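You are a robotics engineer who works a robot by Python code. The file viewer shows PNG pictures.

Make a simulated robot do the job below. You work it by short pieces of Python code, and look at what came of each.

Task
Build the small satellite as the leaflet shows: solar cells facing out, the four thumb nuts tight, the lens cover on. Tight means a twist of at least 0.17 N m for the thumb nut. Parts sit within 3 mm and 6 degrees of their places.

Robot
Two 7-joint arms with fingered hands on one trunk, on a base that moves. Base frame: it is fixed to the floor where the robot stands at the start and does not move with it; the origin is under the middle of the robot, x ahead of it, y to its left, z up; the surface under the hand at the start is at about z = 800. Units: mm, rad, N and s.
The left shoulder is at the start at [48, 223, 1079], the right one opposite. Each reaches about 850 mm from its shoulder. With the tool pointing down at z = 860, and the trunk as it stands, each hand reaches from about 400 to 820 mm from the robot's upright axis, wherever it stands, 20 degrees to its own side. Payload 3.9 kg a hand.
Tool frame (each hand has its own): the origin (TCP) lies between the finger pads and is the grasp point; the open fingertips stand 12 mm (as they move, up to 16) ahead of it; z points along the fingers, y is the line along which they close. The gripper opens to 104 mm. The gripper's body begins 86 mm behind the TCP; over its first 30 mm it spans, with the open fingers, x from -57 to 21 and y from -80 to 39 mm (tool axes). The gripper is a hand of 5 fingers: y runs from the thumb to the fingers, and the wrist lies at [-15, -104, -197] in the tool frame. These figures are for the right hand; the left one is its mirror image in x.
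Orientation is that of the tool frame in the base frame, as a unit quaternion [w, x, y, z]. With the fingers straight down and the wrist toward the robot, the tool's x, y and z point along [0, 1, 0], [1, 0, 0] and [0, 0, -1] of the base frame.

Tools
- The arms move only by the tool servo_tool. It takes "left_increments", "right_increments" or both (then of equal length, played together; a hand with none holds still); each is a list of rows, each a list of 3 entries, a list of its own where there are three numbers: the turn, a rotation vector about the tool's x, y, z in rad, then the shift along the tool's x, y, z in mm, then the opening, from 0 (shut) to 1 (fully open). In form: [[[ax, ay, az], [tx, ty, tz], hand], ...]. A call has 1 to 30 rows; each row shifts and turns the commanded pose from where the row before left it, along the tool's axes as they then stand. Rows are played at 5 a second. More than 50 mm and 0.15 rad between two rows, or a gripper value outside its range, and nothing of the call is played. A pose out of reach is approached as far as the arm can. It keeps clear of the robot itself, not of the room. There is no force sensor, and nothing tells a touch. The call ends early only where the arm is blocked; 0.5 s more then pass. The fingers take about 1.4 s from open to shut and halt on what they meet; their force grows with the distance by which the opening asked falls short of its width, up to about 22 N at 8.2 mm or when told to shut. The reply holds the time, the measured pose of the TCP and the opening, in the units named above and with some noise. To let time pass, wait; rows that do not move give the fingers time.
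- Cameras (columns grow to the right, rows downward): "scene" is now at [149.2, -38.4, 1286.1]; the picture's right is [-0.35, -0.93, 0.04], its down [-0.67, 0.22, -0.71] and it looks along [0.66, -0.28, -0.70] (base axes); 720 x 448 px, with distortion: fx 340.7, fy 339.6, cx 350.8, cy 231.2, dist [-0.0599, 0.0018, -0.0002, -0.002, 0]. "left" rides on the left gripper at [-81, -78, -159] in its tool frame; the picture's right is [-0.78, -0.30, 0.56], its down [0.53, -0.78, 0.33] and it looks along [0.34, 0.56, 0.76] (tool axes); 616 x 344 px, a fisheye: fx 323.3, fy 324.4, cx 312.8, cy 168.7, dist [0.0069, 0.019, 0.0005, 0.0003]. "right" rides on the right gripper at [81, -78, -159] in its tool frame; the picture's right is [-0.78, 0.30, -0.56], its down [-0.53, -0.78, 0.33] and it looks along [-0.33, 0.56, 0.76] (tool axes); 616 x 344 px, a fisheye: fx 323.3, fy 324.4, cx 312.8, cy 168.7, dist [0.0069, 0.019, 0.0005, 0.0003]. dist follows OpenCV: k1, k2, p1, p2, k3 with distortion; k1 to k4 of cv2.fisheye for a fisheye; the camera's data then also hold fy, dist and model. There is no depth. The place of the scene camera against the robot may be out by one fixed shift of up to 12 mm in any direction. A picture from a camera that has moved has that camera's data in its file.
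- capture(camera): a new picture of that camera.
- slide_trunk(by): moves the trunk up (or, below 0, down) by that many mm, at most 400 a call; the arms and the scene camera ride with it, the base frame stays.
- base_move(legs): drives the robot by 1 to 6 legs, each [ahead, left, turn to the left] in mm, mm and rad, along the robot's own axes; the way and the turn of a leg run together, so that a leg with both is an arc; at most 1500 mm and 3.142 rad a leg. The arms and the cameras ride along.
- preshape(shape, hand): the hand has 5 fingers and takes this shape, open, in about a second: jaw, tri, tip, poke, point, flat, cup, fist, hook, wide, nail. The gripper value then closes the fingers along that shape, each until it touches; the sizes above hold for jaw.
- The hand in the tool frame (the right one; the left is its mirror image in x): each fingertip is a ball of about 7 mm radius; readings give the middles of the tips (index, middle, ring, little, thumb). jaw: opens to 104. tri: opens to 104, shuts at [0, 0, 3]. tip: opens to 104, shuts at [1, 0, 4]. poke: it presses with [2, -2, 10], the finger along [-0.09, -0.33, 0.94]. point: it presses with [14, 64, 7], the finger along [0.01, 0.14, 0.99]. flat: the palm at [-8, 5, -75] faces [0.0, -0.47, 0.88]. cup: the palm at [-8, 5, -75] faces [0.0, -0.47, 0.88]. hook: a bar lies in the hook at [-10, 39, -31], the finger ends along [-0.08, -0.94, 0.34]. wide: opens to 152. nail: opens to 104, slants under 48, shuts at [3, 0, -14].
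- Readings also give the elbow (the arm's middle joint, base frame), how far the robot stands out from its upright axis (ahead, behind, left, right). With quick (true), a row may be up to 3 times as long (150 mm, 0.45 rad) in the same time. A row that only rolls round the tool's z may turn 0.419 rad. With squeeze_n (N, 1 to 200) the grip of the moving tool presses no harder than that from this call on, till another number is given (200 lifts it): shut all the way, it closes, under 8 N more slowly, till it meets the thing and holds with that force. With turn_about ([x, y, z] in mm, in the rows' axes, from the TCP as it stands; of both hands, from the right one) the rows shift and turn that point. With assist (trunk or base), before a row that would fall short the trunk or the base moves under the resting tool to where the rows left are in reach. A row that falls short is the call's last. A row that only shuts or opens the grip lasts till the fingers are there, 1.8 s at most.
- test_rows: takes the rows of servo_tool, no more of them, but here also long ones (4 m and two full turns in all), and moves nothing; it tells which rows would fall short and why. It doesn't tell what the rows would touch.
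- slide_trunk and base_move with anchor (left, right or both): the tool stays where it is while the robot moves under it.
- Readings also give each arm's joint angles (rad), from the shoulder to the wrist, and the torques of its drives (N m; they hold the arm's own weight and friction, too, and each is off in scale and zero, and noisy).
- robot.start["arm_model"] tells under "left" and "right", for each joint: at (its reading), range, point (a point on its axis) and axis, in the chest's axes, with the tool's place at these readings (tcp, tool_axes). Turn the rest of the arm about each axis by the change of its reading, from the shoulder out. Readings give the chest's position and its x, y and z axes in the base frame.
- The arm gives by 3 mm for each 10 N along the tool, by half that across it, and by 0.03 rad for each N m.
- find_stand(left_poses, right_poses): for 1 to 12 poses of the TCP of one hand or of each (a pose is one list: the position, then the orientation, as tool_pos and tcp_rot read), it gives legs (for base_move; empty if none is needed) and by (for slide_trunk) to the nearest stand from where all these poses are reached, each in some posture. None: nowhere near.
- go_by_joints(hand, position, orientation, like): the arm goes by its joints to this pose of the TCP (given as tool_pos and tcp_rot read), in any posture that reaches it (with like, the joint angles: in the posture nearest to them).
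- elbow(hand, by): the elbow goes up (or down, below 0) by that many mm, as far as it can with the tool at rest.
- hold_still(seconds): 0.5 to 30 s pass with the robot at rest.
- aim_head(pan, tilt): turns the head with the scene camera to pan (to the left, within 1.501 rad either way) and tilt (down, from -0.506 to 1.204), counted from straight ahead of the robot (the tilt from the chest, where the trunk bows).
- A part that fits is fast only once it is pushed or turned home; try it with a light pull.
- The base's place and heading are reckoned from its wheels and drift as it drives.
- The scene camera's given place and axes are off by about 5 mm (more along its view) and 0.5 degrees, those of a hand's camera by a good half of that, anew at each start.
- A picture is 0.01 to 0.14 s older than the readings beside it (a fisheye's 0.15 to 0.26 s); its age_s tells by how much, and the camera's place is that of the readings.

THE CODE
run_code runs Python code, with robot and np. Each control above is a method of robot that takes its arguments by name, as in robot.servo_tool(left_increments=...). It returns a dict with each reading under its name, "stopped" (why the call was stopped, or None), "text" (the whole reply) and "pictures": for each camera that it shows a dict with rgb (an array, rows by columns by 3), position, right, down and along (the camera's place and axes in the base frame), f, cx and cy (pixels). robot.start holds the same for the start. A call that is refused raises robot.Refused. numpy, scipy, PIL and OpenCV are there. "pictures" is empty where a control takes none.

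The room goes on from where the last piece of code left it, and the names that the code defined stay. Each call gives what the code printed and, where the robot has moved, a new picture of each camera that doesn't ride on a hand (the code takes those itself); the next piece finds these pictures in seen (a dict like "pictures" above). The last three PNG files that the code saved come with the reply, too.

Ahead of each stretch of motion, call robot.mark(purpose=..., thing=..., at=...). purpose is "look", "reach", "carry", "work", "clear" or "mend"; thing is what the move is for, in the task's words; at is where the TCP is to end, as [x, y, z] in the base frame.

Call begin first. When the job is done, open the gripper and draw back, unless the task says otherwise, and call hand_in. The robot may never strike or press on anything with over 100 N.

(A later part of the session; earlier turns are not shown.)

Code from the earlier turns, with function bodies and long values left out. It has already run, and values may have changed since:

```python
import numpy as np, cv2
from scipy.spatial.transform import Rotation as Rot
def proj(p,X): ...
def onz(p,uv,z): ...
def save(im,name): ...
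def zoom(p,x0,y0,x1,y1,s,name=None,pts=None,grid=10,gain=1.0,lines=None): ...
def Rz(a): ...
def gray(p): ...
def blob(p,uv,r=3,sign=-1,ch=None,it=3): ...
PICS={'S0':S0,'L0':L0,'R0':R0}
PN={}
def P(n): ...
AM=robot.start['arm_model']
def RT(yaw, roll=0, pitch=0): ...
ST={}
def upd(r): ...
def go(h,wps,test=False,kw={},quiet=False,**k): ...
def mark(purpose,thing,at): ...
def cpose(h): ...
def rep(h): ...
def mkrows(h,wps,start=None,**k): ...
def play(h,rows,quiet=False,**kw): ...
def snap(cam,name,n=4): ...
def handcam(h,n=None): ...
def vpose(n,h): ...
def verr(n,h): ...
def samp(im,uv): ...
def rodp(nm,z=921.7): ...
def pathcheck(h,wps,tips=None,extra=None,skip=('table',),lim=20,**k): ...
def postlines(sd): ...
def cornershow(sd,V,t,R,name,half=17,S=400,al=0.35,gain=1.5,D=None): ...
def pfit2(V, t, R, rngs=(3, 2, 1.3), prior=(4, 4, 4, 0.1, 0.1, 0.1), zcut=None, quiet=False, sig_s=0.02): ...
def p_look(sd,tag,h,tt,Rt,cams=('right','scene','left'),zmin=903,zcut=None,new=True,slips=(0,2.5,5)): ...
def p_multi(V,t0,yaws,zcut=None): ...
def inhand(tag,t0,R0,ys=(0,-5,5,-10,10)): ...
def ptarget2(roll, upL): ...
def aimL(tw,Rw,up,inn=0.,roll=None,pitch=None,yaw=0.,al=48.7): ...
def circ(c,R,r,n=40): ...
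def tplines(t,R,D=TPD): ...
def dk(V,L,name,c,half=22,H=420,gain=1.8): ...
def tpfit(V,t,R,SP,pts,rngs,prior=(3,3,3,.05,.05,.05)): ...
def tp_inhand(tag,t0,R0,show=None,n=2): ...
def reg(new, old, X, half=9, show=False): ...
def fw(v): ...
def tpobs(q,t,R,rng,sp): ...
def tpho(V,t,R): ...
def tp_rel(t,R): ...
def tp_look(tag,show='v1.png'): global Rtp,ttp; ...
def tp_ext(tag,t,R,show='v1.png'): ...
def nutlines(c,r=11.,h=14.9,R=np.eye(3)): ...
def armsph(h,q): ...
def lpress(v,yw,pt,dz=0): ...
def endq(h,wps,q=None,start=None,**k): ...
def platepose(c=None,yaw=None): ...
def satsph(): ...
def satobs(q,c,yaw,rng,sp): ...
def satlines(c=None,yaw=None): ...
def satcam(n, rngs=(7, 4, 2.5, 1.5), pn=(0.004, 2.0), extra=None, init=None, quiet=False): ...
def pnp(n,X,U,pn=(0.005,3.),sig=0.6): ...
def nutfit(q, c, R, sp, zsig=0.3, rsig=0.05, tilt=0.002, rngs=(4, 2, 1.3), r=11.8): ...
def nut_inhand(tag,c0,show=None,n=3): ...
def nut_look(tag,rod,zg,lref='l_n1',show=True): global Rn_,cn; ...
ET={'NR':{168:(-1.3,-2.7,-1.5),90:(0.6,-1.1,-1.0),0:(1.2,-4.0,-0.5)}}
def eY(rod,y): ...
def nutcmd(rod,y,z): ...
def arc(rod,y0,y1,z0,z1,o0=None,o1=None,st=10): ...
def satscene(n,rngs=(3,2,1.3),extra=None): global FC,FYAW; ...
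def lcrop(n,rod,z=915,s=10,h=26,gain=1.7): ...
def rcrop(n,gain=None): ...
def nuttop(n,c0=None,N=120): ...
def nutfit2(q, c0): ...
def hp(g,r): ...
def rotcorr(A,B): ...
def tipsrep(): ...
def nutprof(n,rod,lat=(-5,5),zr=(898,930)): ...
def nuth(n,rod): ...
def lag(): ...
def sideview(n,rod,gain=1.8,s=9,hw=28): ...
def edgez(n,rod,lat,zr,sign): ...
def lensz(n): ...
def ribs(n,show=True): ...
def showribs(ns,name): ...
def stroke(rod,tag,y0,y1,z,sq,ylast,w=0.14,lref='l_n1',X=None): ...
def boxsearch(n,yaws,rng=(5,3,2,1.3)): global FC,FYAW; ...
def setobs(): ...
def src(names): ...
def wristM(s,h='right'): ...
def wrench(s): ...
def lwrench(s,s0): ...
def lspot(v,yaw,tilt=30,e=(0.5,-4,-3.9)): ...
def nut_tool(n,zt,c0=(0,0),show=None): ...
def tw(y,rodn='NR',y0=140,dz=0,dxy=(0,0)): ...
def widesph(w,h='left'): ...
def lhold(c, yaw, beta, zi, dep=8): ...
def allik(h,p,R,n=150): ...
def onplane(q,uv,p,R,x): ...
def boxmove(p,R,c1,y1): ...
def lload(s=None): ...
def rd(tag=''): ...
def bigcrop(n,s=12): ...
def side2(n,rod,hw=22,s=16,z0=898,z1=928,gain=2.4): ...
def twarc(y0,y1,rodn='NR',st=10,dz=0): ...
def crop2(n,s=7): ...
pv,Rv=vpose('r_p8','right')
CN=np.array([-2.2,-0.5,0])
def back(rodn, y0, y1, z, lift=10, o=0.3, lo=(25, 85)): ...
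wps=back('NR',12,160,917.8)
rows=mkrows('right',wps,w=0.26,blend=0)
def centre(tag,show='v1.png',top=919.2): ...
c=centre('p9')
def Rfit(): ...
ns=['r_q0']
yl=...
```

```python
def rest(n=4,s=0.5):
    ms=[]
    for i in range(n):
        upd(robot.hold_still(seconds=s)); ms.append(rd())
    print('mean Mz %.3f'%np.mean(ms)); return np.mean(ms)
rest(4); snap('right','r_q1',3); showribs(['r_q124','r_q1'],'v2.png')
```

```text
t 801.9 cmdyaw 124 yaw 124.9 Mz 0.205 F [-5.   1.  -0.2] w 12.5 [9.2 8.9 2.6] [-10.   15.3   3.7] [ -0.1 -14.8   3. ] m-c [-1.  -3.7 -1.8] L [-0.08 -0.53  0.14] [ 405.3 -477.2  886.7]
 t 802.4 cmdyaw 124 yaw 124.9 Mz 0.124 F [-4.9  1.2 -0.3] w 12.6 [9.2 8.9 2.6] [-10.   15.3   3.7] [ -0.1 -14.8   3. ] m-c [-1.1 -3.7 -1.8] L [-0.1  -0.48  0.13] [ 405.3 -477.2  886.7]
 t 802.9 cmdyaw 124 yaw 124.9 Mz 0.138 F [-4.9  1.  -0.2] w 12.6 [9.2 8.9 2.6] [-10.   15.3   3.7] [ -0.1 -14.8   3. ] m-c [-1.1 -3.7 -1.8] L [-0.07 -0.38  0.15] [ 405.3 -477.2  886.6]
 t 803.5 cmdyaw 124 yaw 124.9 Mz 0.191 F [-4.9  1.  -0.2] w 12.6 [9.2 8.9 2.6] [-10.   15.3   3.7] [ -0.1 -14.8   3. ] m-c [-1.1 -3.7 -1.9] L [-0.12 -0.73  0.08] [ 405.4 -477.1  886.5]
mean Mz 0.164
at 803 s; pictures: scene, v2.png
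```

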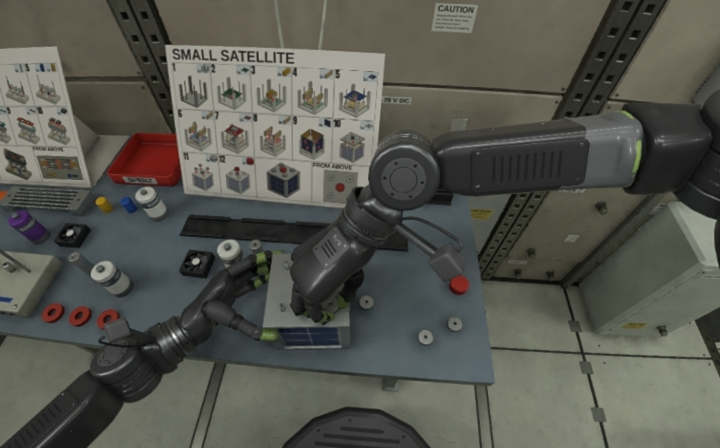

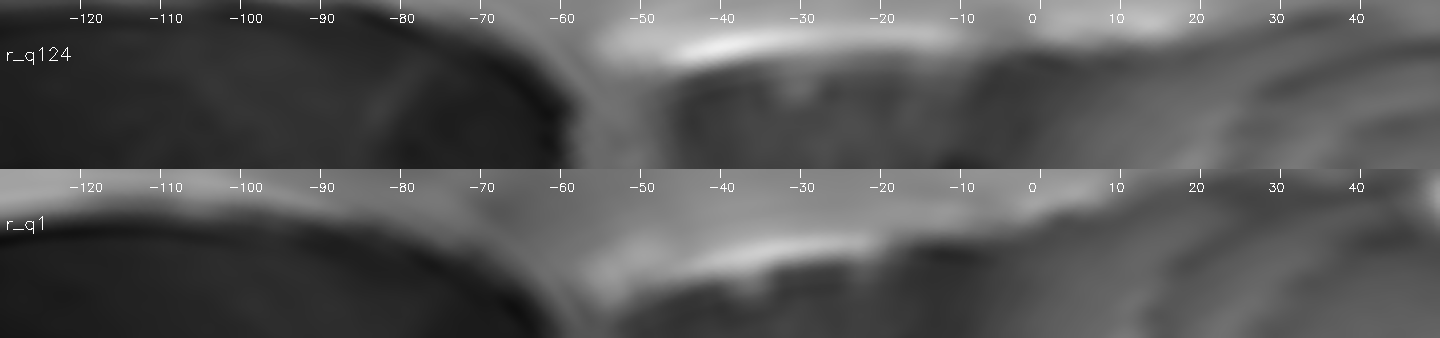

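```python
go('right',arc('NR',124,112,917.8,917.8),w=0.12,blend=0,quiet=True); m0=rd(); snap('right','r_q112',2); print(Rfit())
m=rest(3)
def ribs(n,c0=None):
    f=np.array(PICS[n]['state']['right_fingertips'])[[0,1,4],:2]; x=np.linalg.solve(np.c_[2*f,np.ones(3)],(f**2).sum(1)); c0=np.r_[x[:2]*0.8,-1.5] if c0 is None else c0
    q=dict(handcam('right'),rgb=PICS[n]['rgb'],name='x'); hb=blob(q,proj(q,c0),7,-1); c=c0 if hb is None else onz(q,hb,-1.5); c,R=nutfit2(q,c)
    an=np.radians(np.arange(-130,50,0.5)); rr=np.arange(9.5,16,0.1); X=c+rr[:,None,None]*np.stack([np.cos(an),np.sin(an),0*an],-1)[None]
    G=samp(gray(q),proj(q,X)); G=G*130/np.median(G[:10]); print(n,c); return G,c
showribs(['r_q148','r_q136','r_q124','r_q1','r_q112'],'v2.png'); save(np.hstack([crop2(n,7) for n in['r_q1','r_q112']]),'v1.png')
```

```text
t 804.6 cmdyaw 112 yaw 113.1 Mz 0.185 F [-4.8 -0.1  0.4] w 11.1 [7.5 8.5 4.6] [-8.6 15.8  3.5] [ -2.  -15.    2.4] m-c [-1.5 -4.4 -1. ] L [-0.22 -0.49  0.06] [ 405.3 -476.9  886.5]
(array([-5.9,  0.3]), 15.8)
 t 805.1 cmdyaw 112 yaw 113.1 Mz 0.081 F [-3.3  0.4  0. ] w 12.4 [9.3 8.5 3.5] [-8.6 15.8  3.5] [ -1.1 -14.4   4. ] m-c [-1.1 -4.4 -1.1] L [-0.14 -0.55  0.06] [ 405.4 -476.9  886.6]
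 t 805.6 cmdyaw 112 yaw 113.1 Mz 0.151 F [-3.5  0.3  0.1] w 12.5 [9.3 8.5 3.5] [-8.6 15.8  3.5] [ -1.1 -14.4   4. ] m-c [-1.1 -4.4 -1.1] L [-0.13 -0.62  0.06] [ 405.4 -477.   886.6]
 t 806.1 cmdyaw 112 yaw 113.1 Mz 0.170 F [-3.5  0.2  0.2] w 12.5 [9.3 8.5 3.5] [-8.6 15.8  3.5] [ -1.1 -14.4   4. ] m-c [-1.1 -4.5 -1.1] L [-0.11 -0.6   0.09] [ 405.4 -477.   886.6]
mean Mz 0.134
r_q148 [-3.83 -0.64 -1.5 ]
r_q136 [-3.4  -0.98 -1.5 ]
r_q124 [-6.85  3.31 -1.5 ]
r_q1 [-4.05  1.64 -1.5 ]
r_q112 [-4.92 -0.51 -1.5 ]
at 806 s; pictures: scene, v2.png, v1.png
```

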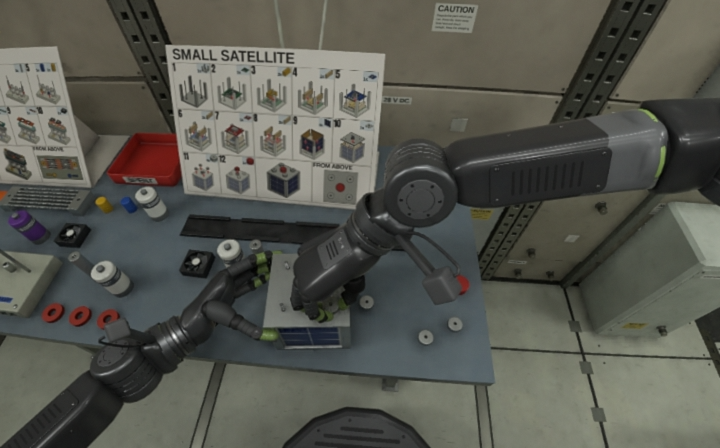

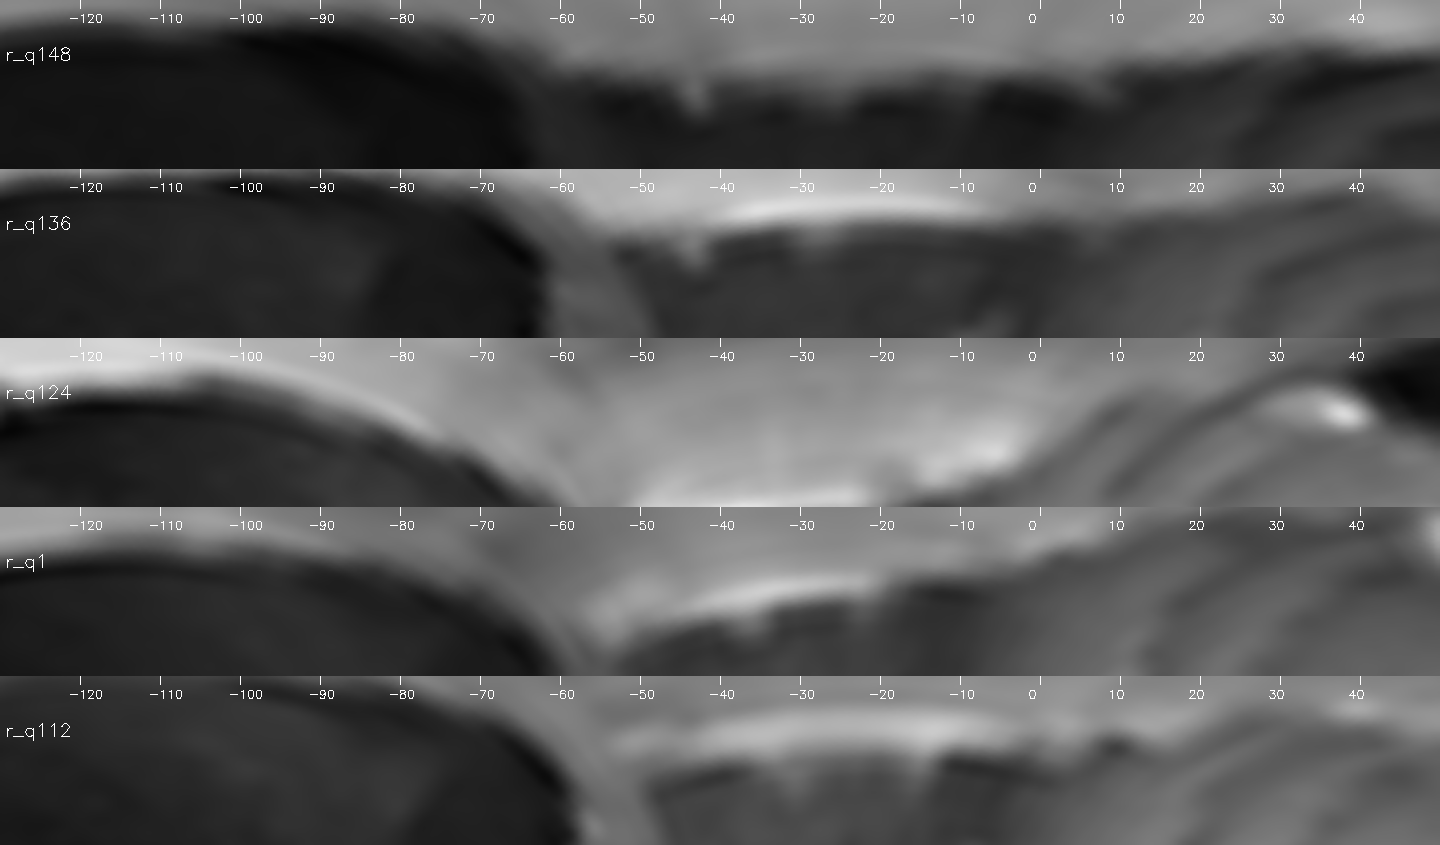

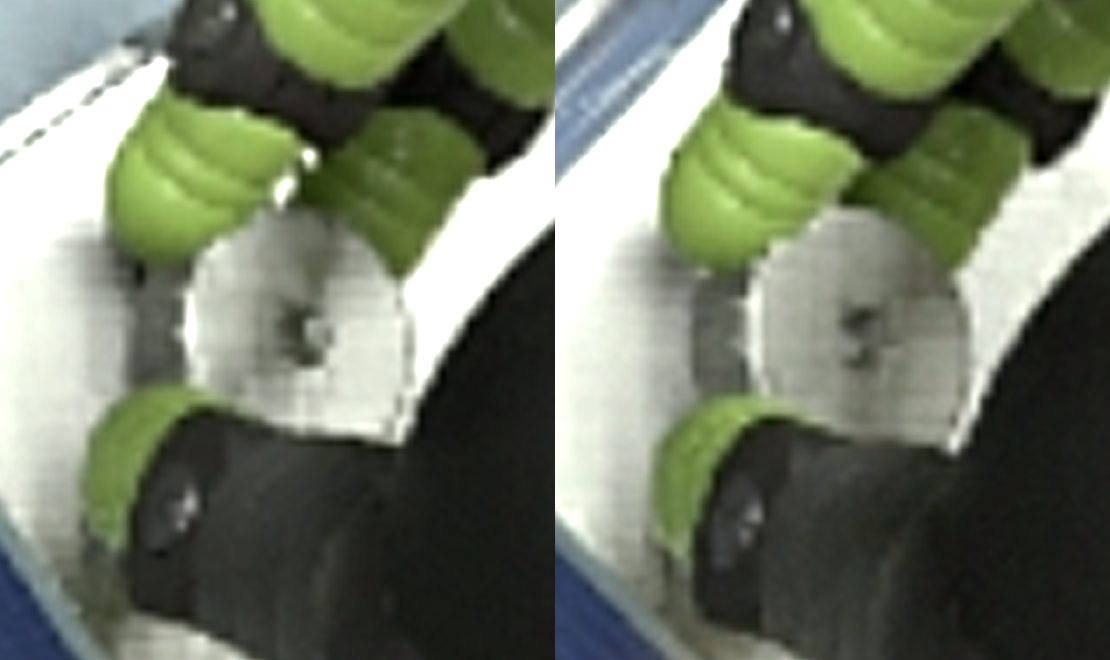

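```python
play('right',[[[0,0,0],[0,0,0],0.0]],quiet=True,squeeze_n=200); rd('22N'); print(Rfit()); snap('right','r_q2',4); ns=['r_q2']; yl=112
for y in(106,100,94):
    if np.linalg.norm(wrench(ST)[1])>12 or Rfit()[1]<13.5: break
    go('right',arc('NR',yl,y,917.8,917.8),w=0.12,blend=0,quiet=True); yl=y; rd(); print(Rfit(),ST['right_joint torques'][4:]); snap('right','r_q%d'%y,4); ns.append('r_q%d'%y)
def crop3(n,s=11):
    im=PICS[n]['rgb']; g=130/np.median(im[215:238,303:322]); return zoom(im,288,202,332,250,s,gain=g,grid=0)[:525,:480]
save(np.hstack([crop3(n) for n in ns]),'v1.png')
```

```text
22N t 806.7 cmdyaw 112 yaw 113.0 Mz 0.150 F [-2.9 -0.8  0.6] w 11.3 [9.5 8.7 3.2] [-4.2 15.9  3.8] [ -0.3 -15.    3.1] m-c [-1.  -3.4 -1.1] L [-0.13 -0.31  0.09] [ 405.3 -477.   886.6]
(array([-3.7,  0.3]), 15.6)
 t 807.6 cmdyaw 106 yaw 107.0 Mz -0.017 F [-4.9 -2.8  1.9] w 8.5 [7.5 7.7 3.3] [-8.5  6.5  1.1] [ 6.7 -0.9 -2. ] m-c [-2.5 -2.9 -2. ] L [-0.07 -0.21  0.1 ] [ 404.3 -478.1  887.4]
(array([-0.3,  4.1]), 8.6) [-0.77, 0.34, -0.14]
at 808 s; pictures: scene, v1.png
```

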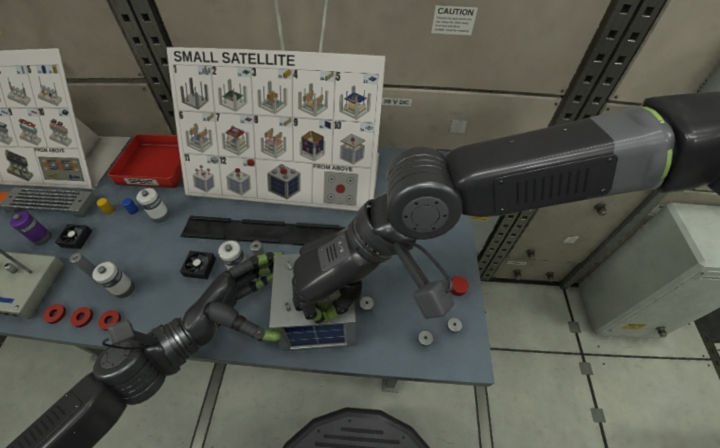

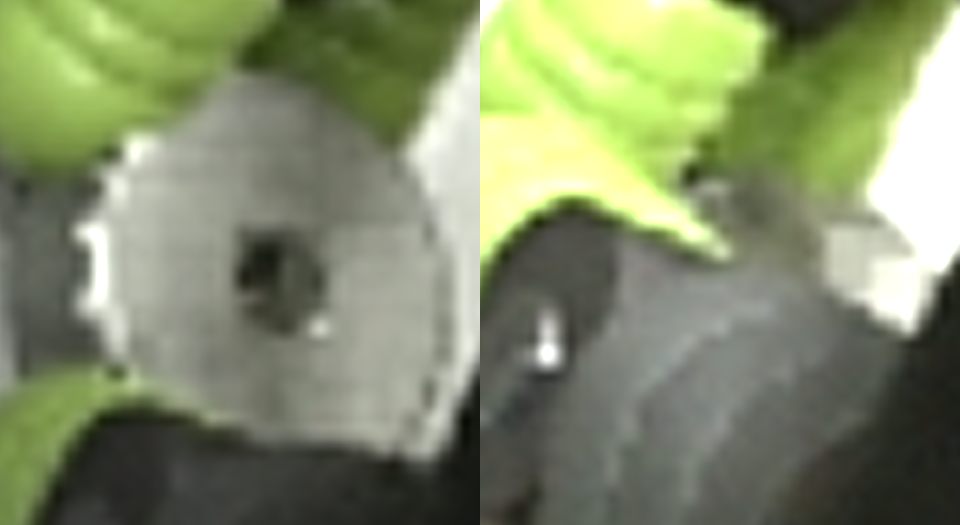

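```python
snap('scene','s_q3');snap('left','l_q3');snap('right','r_q3')
boxsearch('s_q3',[6,9]); q=P('s_q3')
save(np.hstack([zoom(q,240,235,375,360,6,gain=1.4,lines=[proj(q,l) for l in satlines()])[:750],zoom(PICS['r_q3'],240,150,400,300,5,gain=1.3)[:750]]),'v1.png')
satcam('l_q3',rngs=(7,4,2.5,1.5),pn=(0.005,3),init=PN['l_p5']); save(zoom(PICS['l_q3'],280,120,500,344,4,gain=1.7),'v2.png'); print(ST['left_fingertips'],ST['left_grip_width'])
```

```text
s_q3 patches 12 shift [0.51 1.38] res 0.08 
6 [ 412.6  -531.61    9.05] 123 89
9 [ 412.6  -531.61    9.05] 123 90
l_q3 n 133 good 94 pn [ -2.48 -11.27  16.47  -2.37  -6.04  -3.91]
[[-6.2, 65.6, -2.1], [11.0, 65.1, 2.0], [27.0, 64.2, -1.7], [42.6, 57.4, -19.3], [-1.2, -64.8, -0.9]] 115.6
at 808 s; pictures: v1.png, v2.png
```

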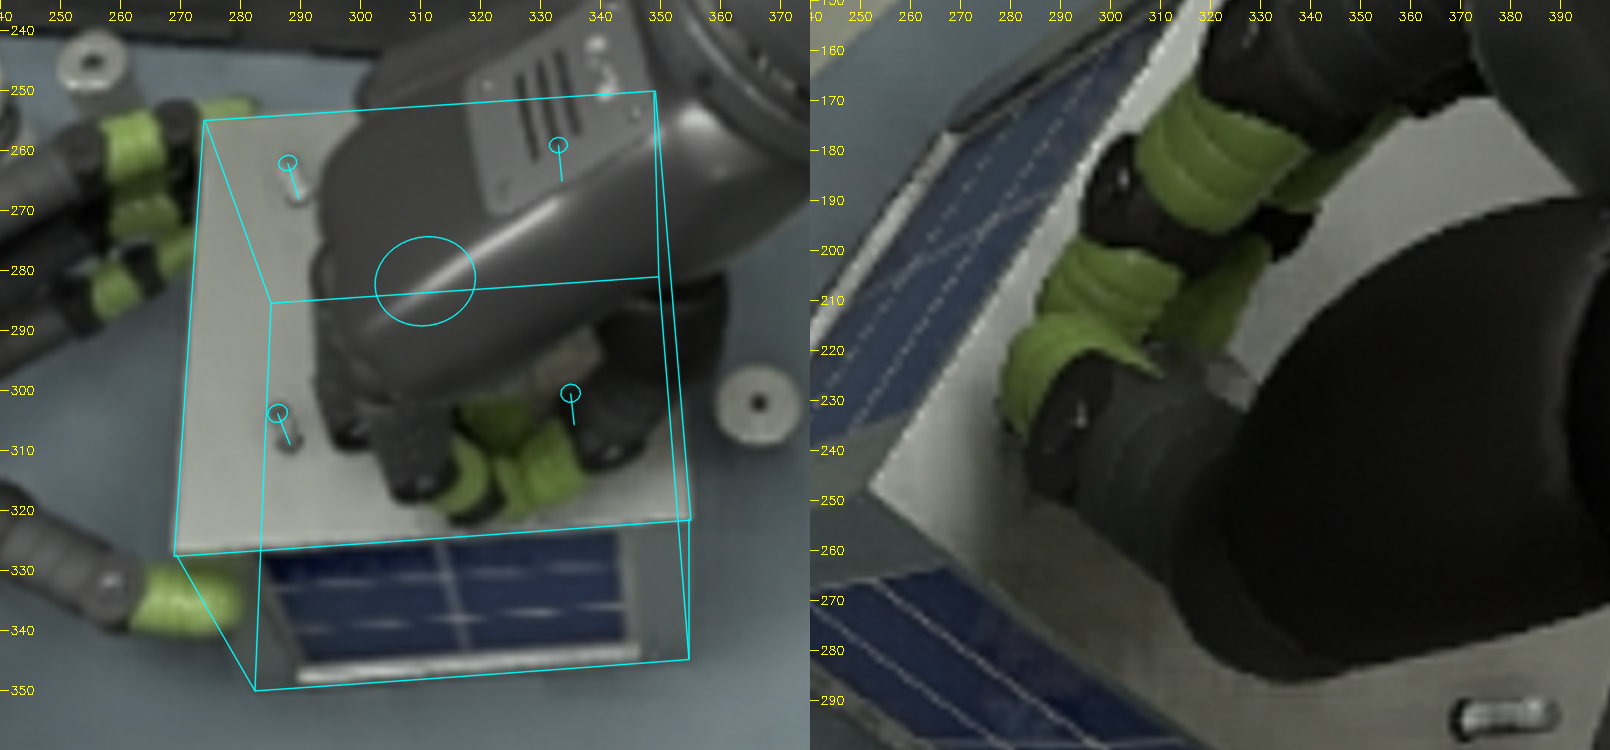

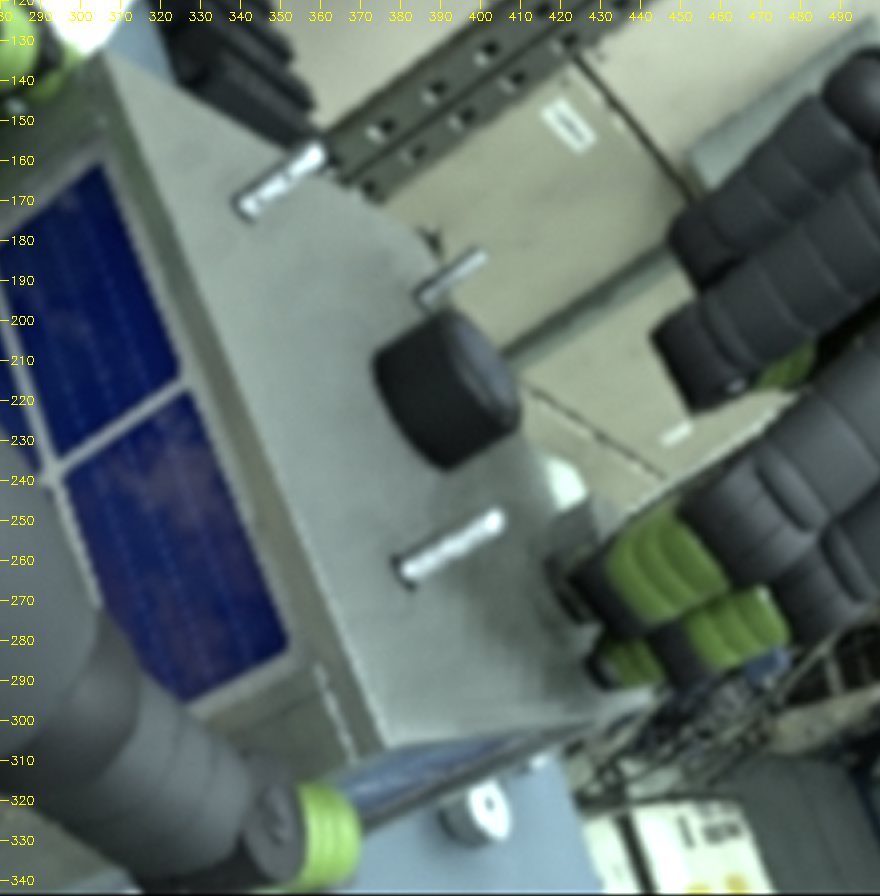

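```python
def big(n,s=14,b=(286,200,332,250)):
    im=PICS[n]['rgb']; g=130/np.median(im[215:238,303:322]); o=zoom(im,*b,s,gain=g,grid=5)[:int(s*(b[3]-b[1]))-5,:int(s*(b[2]-b[0]))-5].copy(); cv2.putText(o,n,(40,40),0,0.8,(0,255,255),2); return o
save(np.vstack([np.hstack([big(n) for n in r]) for r in(['r_q0','r_q148','r_q136'],['r_q124','r_q112','r_q2'])]),'v1.png')
```

```text
at 808 s; pictures: v1.png
```

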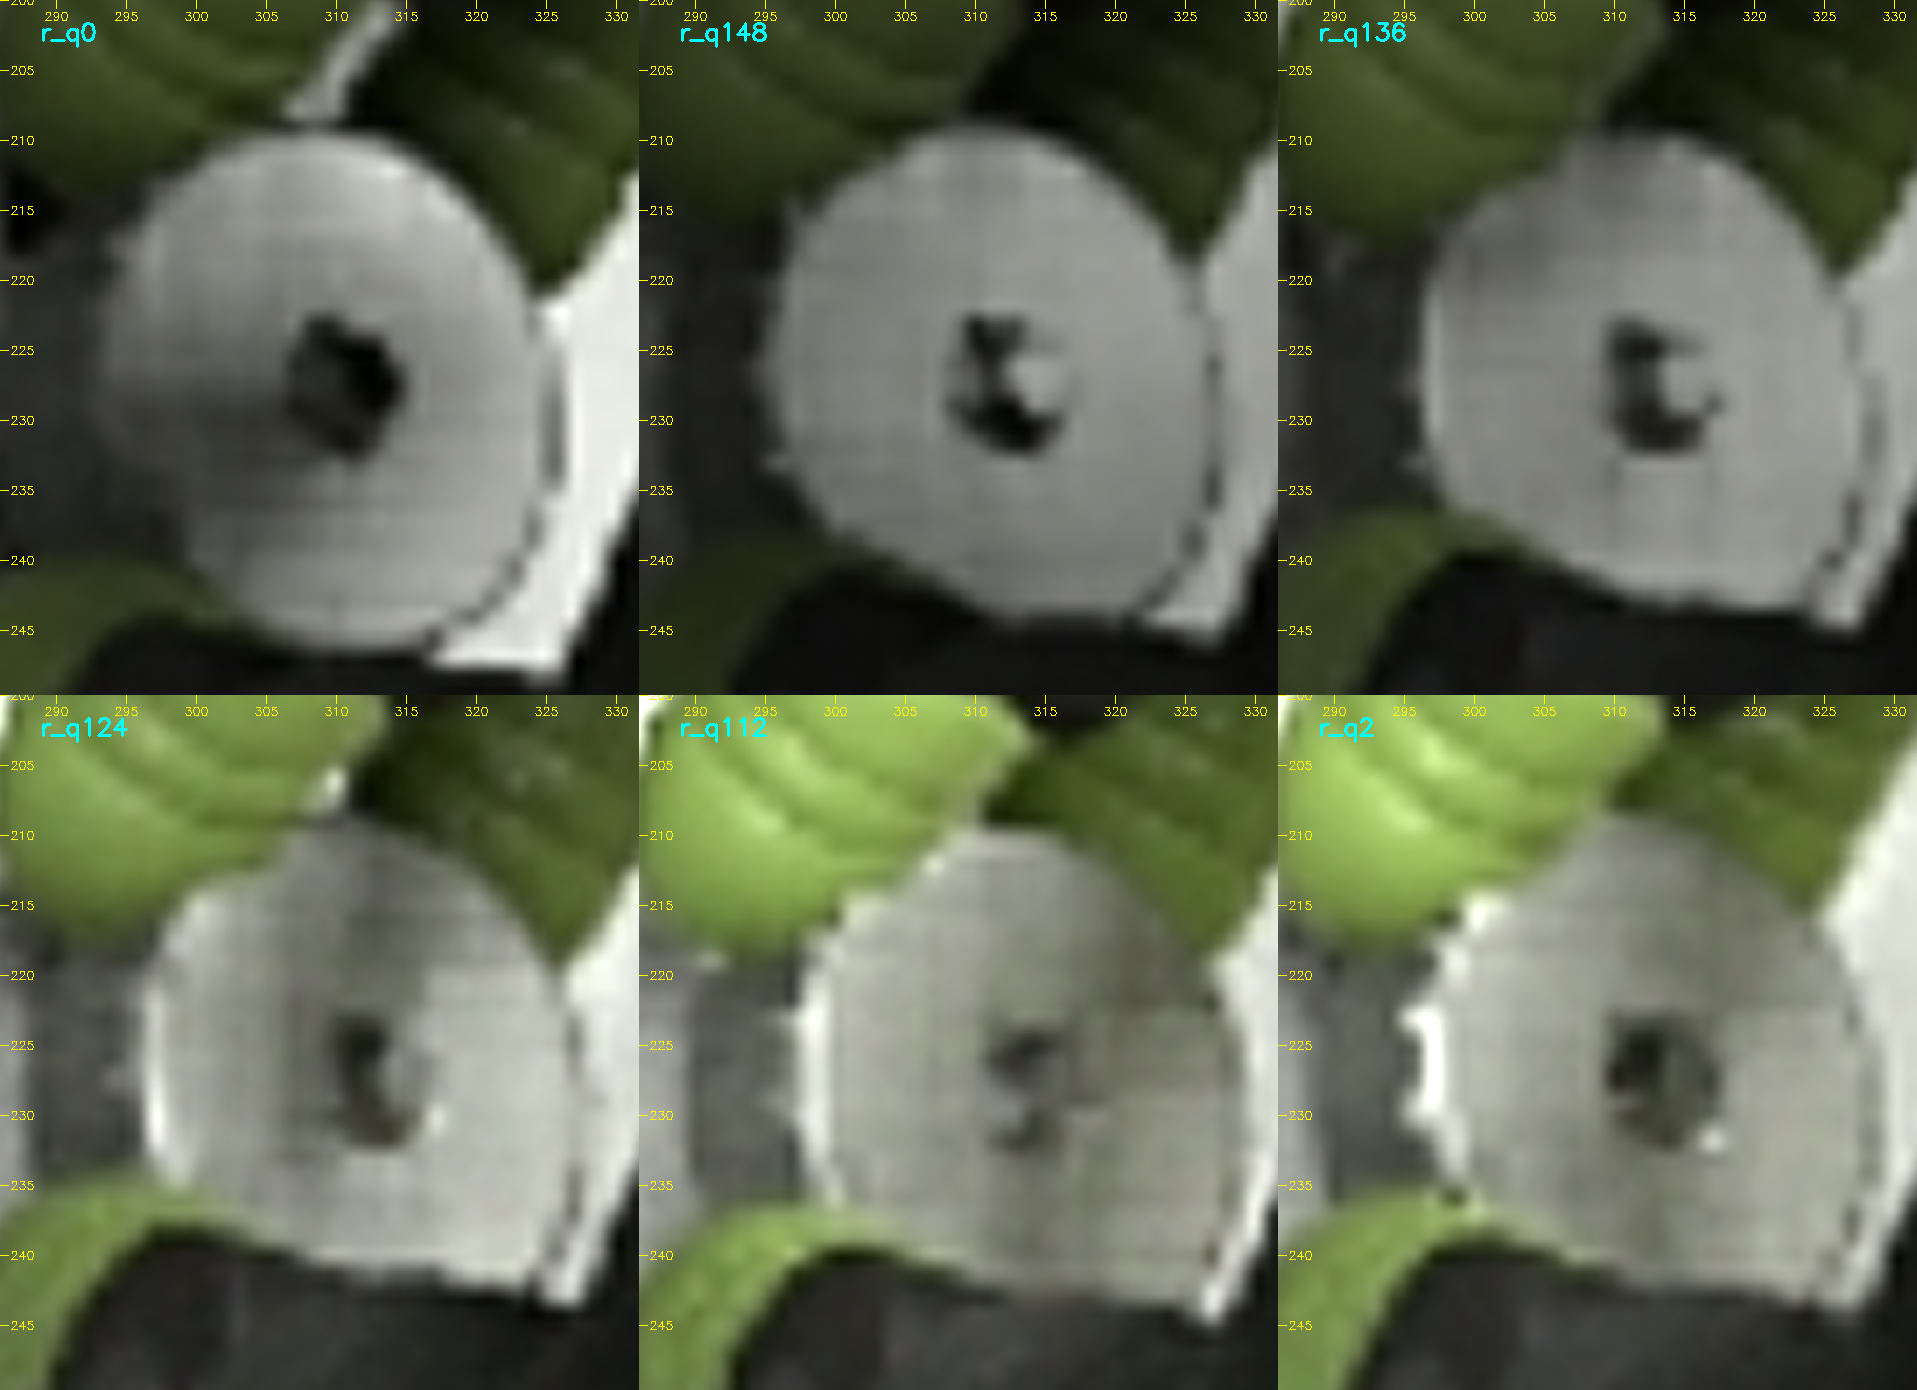

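```python
def chain(h,q):
    m=AM[h]; R=np.eye(3); t=np.zeros(3); J=[]; Rs=[]
    for i in range(7):
        ax=np.array(m['axis'][i]); ax=ax/np.linalg.norm(ax); p=np.array(m['point'][i]); J.append((R@p+t,R@ax))
        Ri=Rot.from_rotvec(ax*(q[i]-m['at'][i])).as_matrix(); t=R@(p-Ri@p)+t; R=R@Ri; Rs.append(R)
    return J,Rs,R@np.array(m['tcp'])+t,R@np.array(m['tool_axes']).T
def Yg(s,h='right'):
    J,Rs,p,Rt=chain(h,s[h+'_joint angles']); g=np.array(s['chest axes'])@[0,0,1.]; Y=np.zeros((7,28))
    for j in range(7):
        for i in range(j,7): Y[j,3*i:3*i+3]=np.cross(g,J[j][1])@Rs[i]
        Y[j,21+j]=1
    return Y
def Jt(s,h='right'):
    J,Rs,p,Rt=chain(h,s[h+'_joint angles']); return np.array([np.r_[Rt.T@np.cross(a,p+Rt@[0,0,3.5]-o)/1000,Rt.T@a] for o,a in J])
seen_t=set(); SS=[]
for k,p_ in PICS.items():
    s=p_.get('state')
    if s and 'right_joint torques' in s and s['t'] not in seen_t: seen_t.add(s['t']); SS.append(s)
print(len(SS)); Y=np.array([Yg(s) for s in SS]); T=np.array([s['right_joint torques'] for s in SS])
GP=[];SG=[]
for j in range(7):
    A=Y[:,j]; w=np.ones(len(A))
    for it in range(30):
        x=np.linalg.solve((A*w[:,None]).T@A+1e-4*np.eye(28),(A*w[:,None]).T@T[:,j]); r=T[:,j]-A@x; sg=1.48*np.median(np.abs(r)); w=1/(1+(r/(1.5*sg))**2)
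    GP.append(x); SG.append(sg)
GP=np.array(GP); SG=np.array(SG); print(SG); print(np.round(GP[:,18:21],2),np.round(np.diag(GP[:,21:]),2))
def resid(s): return np.array(s['right_joint torques'])-(Yg(s)*GP).sum(1)
def wr7(s):
    A=Jt(s); r=resid(s); return np.linalg.lstsq(np.vstack([A/SG[:,None],np.diag([0,0,0,1/0.04,1/0.03,0])]),np.r_[r/SG,np.zeros(6)],rcond=None)[0]
for k in ['r_m2','r_m4','r_m5a','r_m5b','r_m5c','r_p0','r_p1','r_p2a','r_p2b','r_p2c','r_p2d','r_p2e','r_p3','r_p4','r_p5','r_p6','r_p7','r_p8','r_p9','r_q0','r_q148','r_q136','r_q124','r_q1','r_q112','r_q2','r_q106']:
    s=PICS[k]['state']; w=wr7(s); print(k,np.round(w[:3],1),np.round(w[3:],2),np.round(resid(s),2))
```

```text
243
[0.3  0.43 0.24 0.24 0.05 0.05 0.03]
[[ 0.29  0.29 -0.37]
 [-0.58 -0.38 -5.  ]
 [ 0.45  0.02 -0.16]
 [ 0.43 -0.12  0.81]
 [ 0.43  0.04 -0.43]
 [ 0.45  0.01 -0.39]
 [ 0.01 -0.06  0.01]] [-0.61 -0.99 -0.38  0.32  0.05  0.05  0.12]
r_m2 [-0.   0.3  0.5] [-0.01  0.   -0.02] [-0.26 -0.3  -0.14 -0.15  0.02 -0.   -0.02]
r_m4 [ 0.  -0.2  0.1] [ 0.   -0.   -0.03] [ 0.09  0.28 -0.07  0.18 -0.07 -0.04 -0.03]
r_m5a [ 1.6 -0.9  6.9] [ 0.   -0.01  0.01] [-1.29  0.83 -3.26  0.25 -0.6  -0.6  -0.01]
r_m5b [0.5 0.9 8.6] [ 0.   -0.   -0.02] [-2.35 -0.1  -3.09  0.3  -0.55 -0.38 -0.07]
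r_m5c [1.3 0.5 1.2] [ 0.   -0.01  0.12] [-0.81  0.4  -0.49  0.89  0.12 -0.16  0.14]
r_p0 [0.  0.1 0.5] [ 0.01 -0.    0.02] [-0.11 -0.36 -0.07  0.14 -0.05 -0.    0.02]
r_p1 [-0.1 -0.3  0.2] [ 0.01 -0.01  0.07] [ 0.07  0.49 -0.02  0.19 -0.1   0.04  0.05]
r_p2a [ 0.1  0.3 -0.6] [0.   0.   0.03] [-0.01 -0.29  0.28  0.07  0.11  0.03  0.04]
r_p2b [-0.7  1.5  0.1] [ 0.   -0.    0.05] [ 0.13 -0.75  0.14  0.16  0.13  0.33  0.03]
r_p2c [-0.4  2.4 -0.3] [-0.01 -0.    0.  ] [-0.35 -0.07  0.6   0.47  0.25  0.44  0.01]
r_p2d [0.5 1.2 0. ] [-0.   -0.01  0.14] [-0.08  0.1  -0.06  0.61  0.19  0.2   0.14]
r_p2e [ 0.9  0.7 -1.9] [ 0.    0.   -0.07] [-0.03 -0.55  0.92  0.41  0.23  0.19 -0.  ]
r_p3 [-0.5  1.1 -0.3] [ 0.   -0.    0.04] [-0.09 -0.02  0.59 -0.12 -0.01  0.28  0.03]
r_p4 [-5.5 -1.6  0.6] [ 0.02 -0.    0.15] [ 0.32  1.39 -1.51 -0.2   0.94 -1.03 -0.12]
r_p5 [-5.2 -0.8  1.8] [ 0.   -0.    0.08] [-0.23  1.63 -1.84 -0.11  0.82 -0.99 -0.16]
r_p6 [-4.  -0.5 -4.7] [-0.    0.    0.06] [ 1.55  1.32  0.35  0.25 -0.01 -0.93 -0.06]
r_p7 [-4.1 -1.4 -7.2] [ 0.01 -0.    0.07] [ 1.97  1.22  1.22  0.39 -0.07 -0.96 -0.05]
r_p8 [0.3 0.5 1.5] [-0.   -0.   -0.02] [-0.1  -0.38 -0.45 -0.22  0.04  0.06 -0.01]
r_p9 [-0.2 -0.   0.3] [0.02 0.   0.03] [ 0.53 -0.54 -0.34  0.21 -0.07  0.05  0.02]
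r_q0 [-1.2 -0.3 -0.2] [-0.01 -0.   -0.03] [-0.01  0.6   0.4  -0.31 -0.06  0.24 -0.08]
r_q148 [-2.8  0.3 -4.5] [0.   0.   0.01] [ 1.39 -0.74  2.32 -0.45  0.27  0.7  -0.05]
r_q136 [-4.5  0.9 -0.5] [0.   0.   0.15] [ 1.04 -0.7   1.2  -1.32 -0.3   1.06 -0.03]
r_q124 [-4.2  1.3  0. ] [ 0.   -0.01  0.3 ] [ 0.49  0.64  1.3  -1.15 -0.43  1.    0.1 ]
r_q1 [-4.8  0.8 -0.6] [ 0.  -0.   0.2] [ 1.12  0.16  1.42 -1.63 -0.52  1.02 -0.  ]
r_q112 [-4.7 -0.5 -0.3] [ 0.  -0.   0.2] [ 1.39  1.2   0.78 -2.1  -0.73  0.53 -0.02]
r_q2 [-2.7 -1.   0.1] [ 0.   -0.    0.15] [ 1.    0.85  0.14 -1.2  -0.49  0.17  0.01]
r_q106 [-5.2 -4.6 -1.1] [-0.01  0.    0.02] [ 2.1   3.21 -0.19 -2.76 -0.94 -0.36 -0.23]
at 808 s; pictures: none, as the robot has not moved
```

```python
mark('mend','thumb nut (near right): fingers off, after the thumb slid past it',cpose('right')[0]+[0,0,17])
p0=cpose('right')[0]
go('right',[(p0+[-2,0,17],None,0.08,8),(nutcmd('NR',150,935),RT(150),0.3,15)],blend=4,w=0.14,kw={'squeeze_n':8})
snap('scene','s_q4');snap('left','l_q4');snap('right','r_q4'); satscene('s_q4'); rep('left'); print(lload())
satcam('l_q4',rngs=(7,4,2.5,1.5),pn=(0.008,3),init=PN['l_q3']); verr('l_q4','left'); pl,Rl=vpose('l_q4','left')
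for v in([60,60,884],[-60,60,884]): print('corner in tool',Rl.T@(fw(v)-pl))
q=P('s_q4'); save(zoom(q,225,235,375,360,7,gain=1.4,lines=[proj(q,l) for l in satlines()]),'v1.png'); save(side2('l_q4','NR',hw=30),'v2.png')
```

```text
right t 810.1 pos [ 385.2  -571.44  938.1 ] ypr [150.57  -0.1    0.06] w 32.2 meas-cmd [ 1.15 -2.69 -0.64] [ 0.06 -0.1   0.57] stopped None q [1.559, 0.246, -1.672, 1.717, 2.129, -1.236, -1.29]
s_q4 patches 9 shift [0.38 1.2 ] res 0.04 
box [ 411.02 -531.45    8.9 ] moved [-1.57  0.16 -0.15] n 119 good 106
left t 810.1 pos [ 404.3  -477.64  887.1 ] ypr [  4.8  -85.24  -3.41] w 115.8 meas-cmd [ 0.92 -2.17 -1.34] [-0.21 -0.32  0.41] stopped None q [-0.508, 0.733, -0.124, 2.079, 2.449, -0.379, -0.44]
[0.06 0.17 0.1 ]
l_q4 n 141 good 123 pn [-2.19  2.62  4.1   0.28 -3.28 -3.12]
vision [ 404.72 -480.36  882.72] [  6.16 -85.39  -2.24] vis-cmd [ 1.34 -4.89 -5.72] [-0.36 -0.23  0.6 ]
corner in tool [-0.37 58.25 -9.13]
corner in tool [ -0.83 -61.74  -8.09]
at 810 s; pictures: scene, v1.png, v2.png
```

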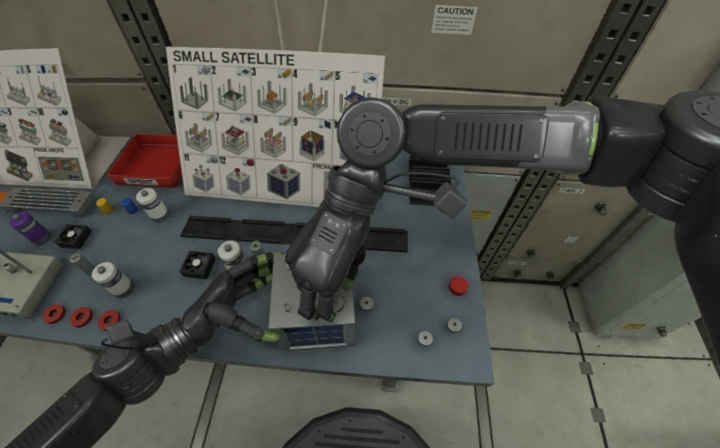

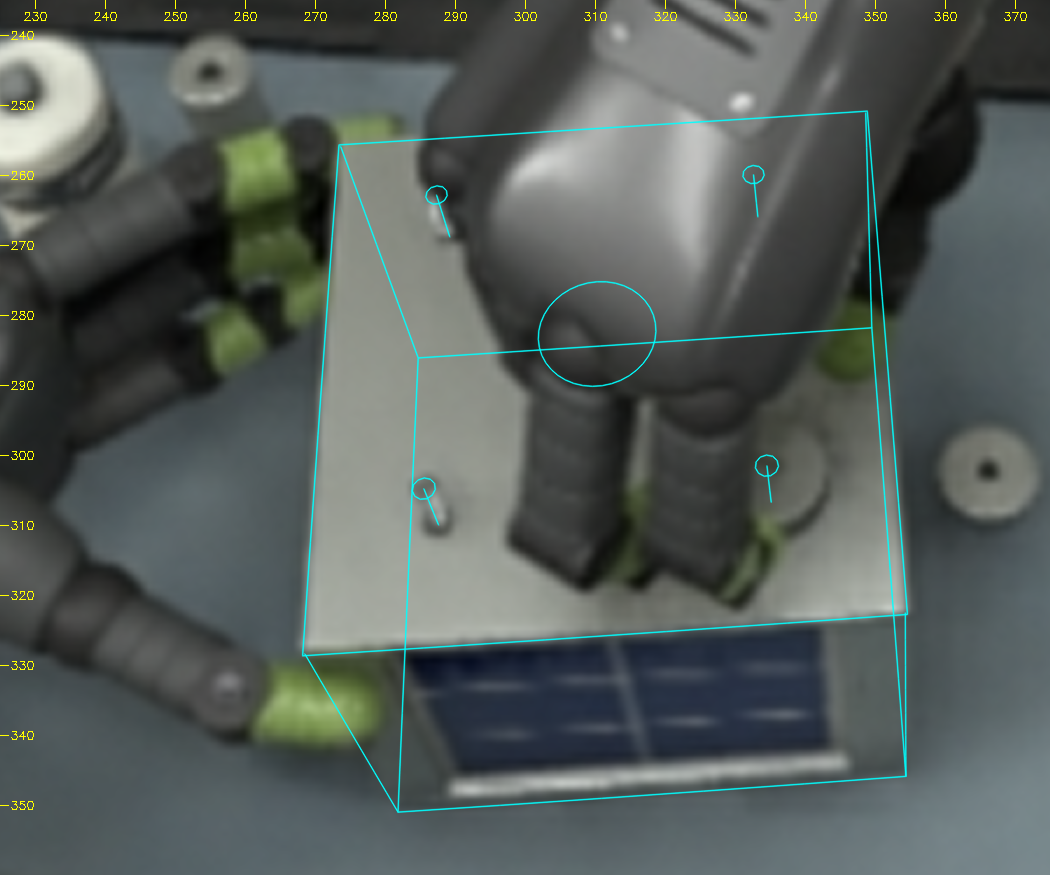

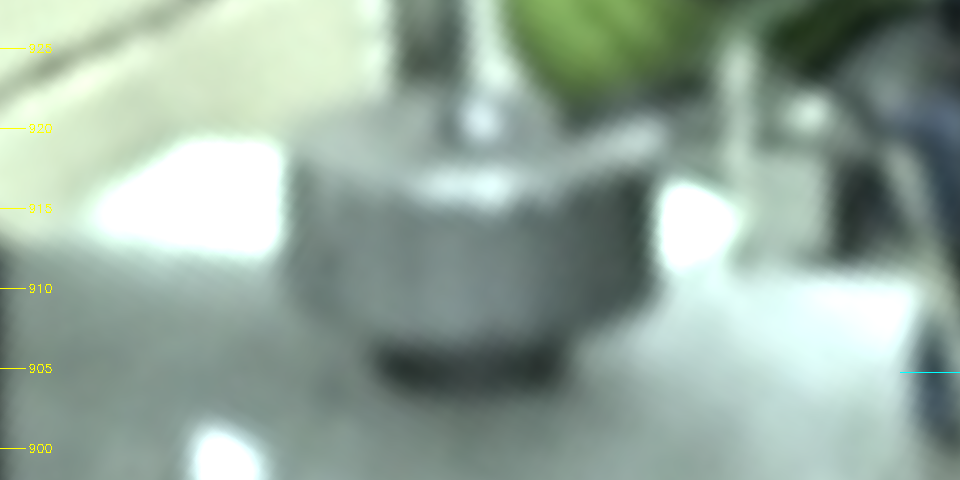

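```python
pc,Rc=cpose('left'); tgt=pc+Rc@[0,-0.5,6.5]+[1,-1,0]
mark('mend','satellite frame, held deeper on its posts',tgt)
play('left',[[[0,0,0],[0,0,0],0.85]],quiet=True,squeeze_n=22)
go('left',[(tgt,Rz(0.5)@Rc,None,5)],quiet=True); SL0=dict(ST)
play('left',[[[0,0,0],[0,0,0],0.70]],squeeze_n=200); print(ST['left_fingertips'],lload())
snap('scene','s_q5');snap('left','l_q5');snap('right','r_q5'); satscene('s_q5')
satcam('l_q5',rngs=(7,4,2.5,1.5),pn=(0.008,3),init=PN['l_q4']); verr('l_q5','left'); pl,Rl=vpose('l_q5','left')
for v in([60,60,884],[-60,60,884]): print('corner in tool',Rl.T@(fw(v)-pl))
q=P('s_q5'); save(zoom(q,225,235,375,360,7,gain=1.4,lines=[proj(q,l) for l in satlines()]),'v1.png')
satcam('r_q5',rngs=(4,2.5,1.5),pn=(0.003,1.5)); verr('r_q5','right'); pv,Rv=vpose('r_q5','right'); c=nut_tool('r_q5',pv[2]-919.2,c0=CN[:2],show='v2.png'); print(c,pv+Rv@c,rodp('NR'))
```

```text
left t 813.1 pos [ 405.2  -484.74  886.5 ] ypr [  6.34 -85.35  -2.1 ] w 120.6 meas-cmd [ 0.44 -1.79 -1.37] [-0.33 -0.22  0.14] stopped None q [-0.497, 0.728, -0.148, 2.087, 2.435, -0.353, -0.435]
[[-6.0, 67.9, -2.8], [10.2, 67.1, -1.4], [28.0, 66.2, -3.9], [43.0, 60.0, -21.4], [0.3, -66.5, -2.8]] [ 0.2  -0.35 -0.01]
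s_q5 patches 10 shift [0.66 0.88] res 0.05 
box [ 410.95 -531.57    8.88] moved [-0.07 -0.12 -0.02] n 121 good 100
l_q5 n 143 good 109 pn [-5.47  1.53  3.77 -0.88 -3.29 -3.24]
vision [ 405.32 -487.53  882.19] [  9.18 -85.54   0.58] vis-cmd [ 0.56 -4.57 -5.68] [-0.54 -0.03  0.31]
corner in tool [ -0.62  58.69 -16.01]
corner in tool [ -0.57 -61.31 -15.41]
r_q5 n 90 good 91 pn [ 1.86 -1.55 -0.5  -2.49  0.74 -2.3 ]
vision [ 382.54 -571.16  935.89] [150.52  -0.2    0.21] vis-cmd [-1.51 -2.4  -2.85] [ 0.07 -0.28  0.52]
[-0.3   0.9  16.69] [ 381.98 -570.43  919.2 ] [ 382.61 -570.41  921.7 ]
at 813 s; pictures: scene, v1.png, v2.png
```

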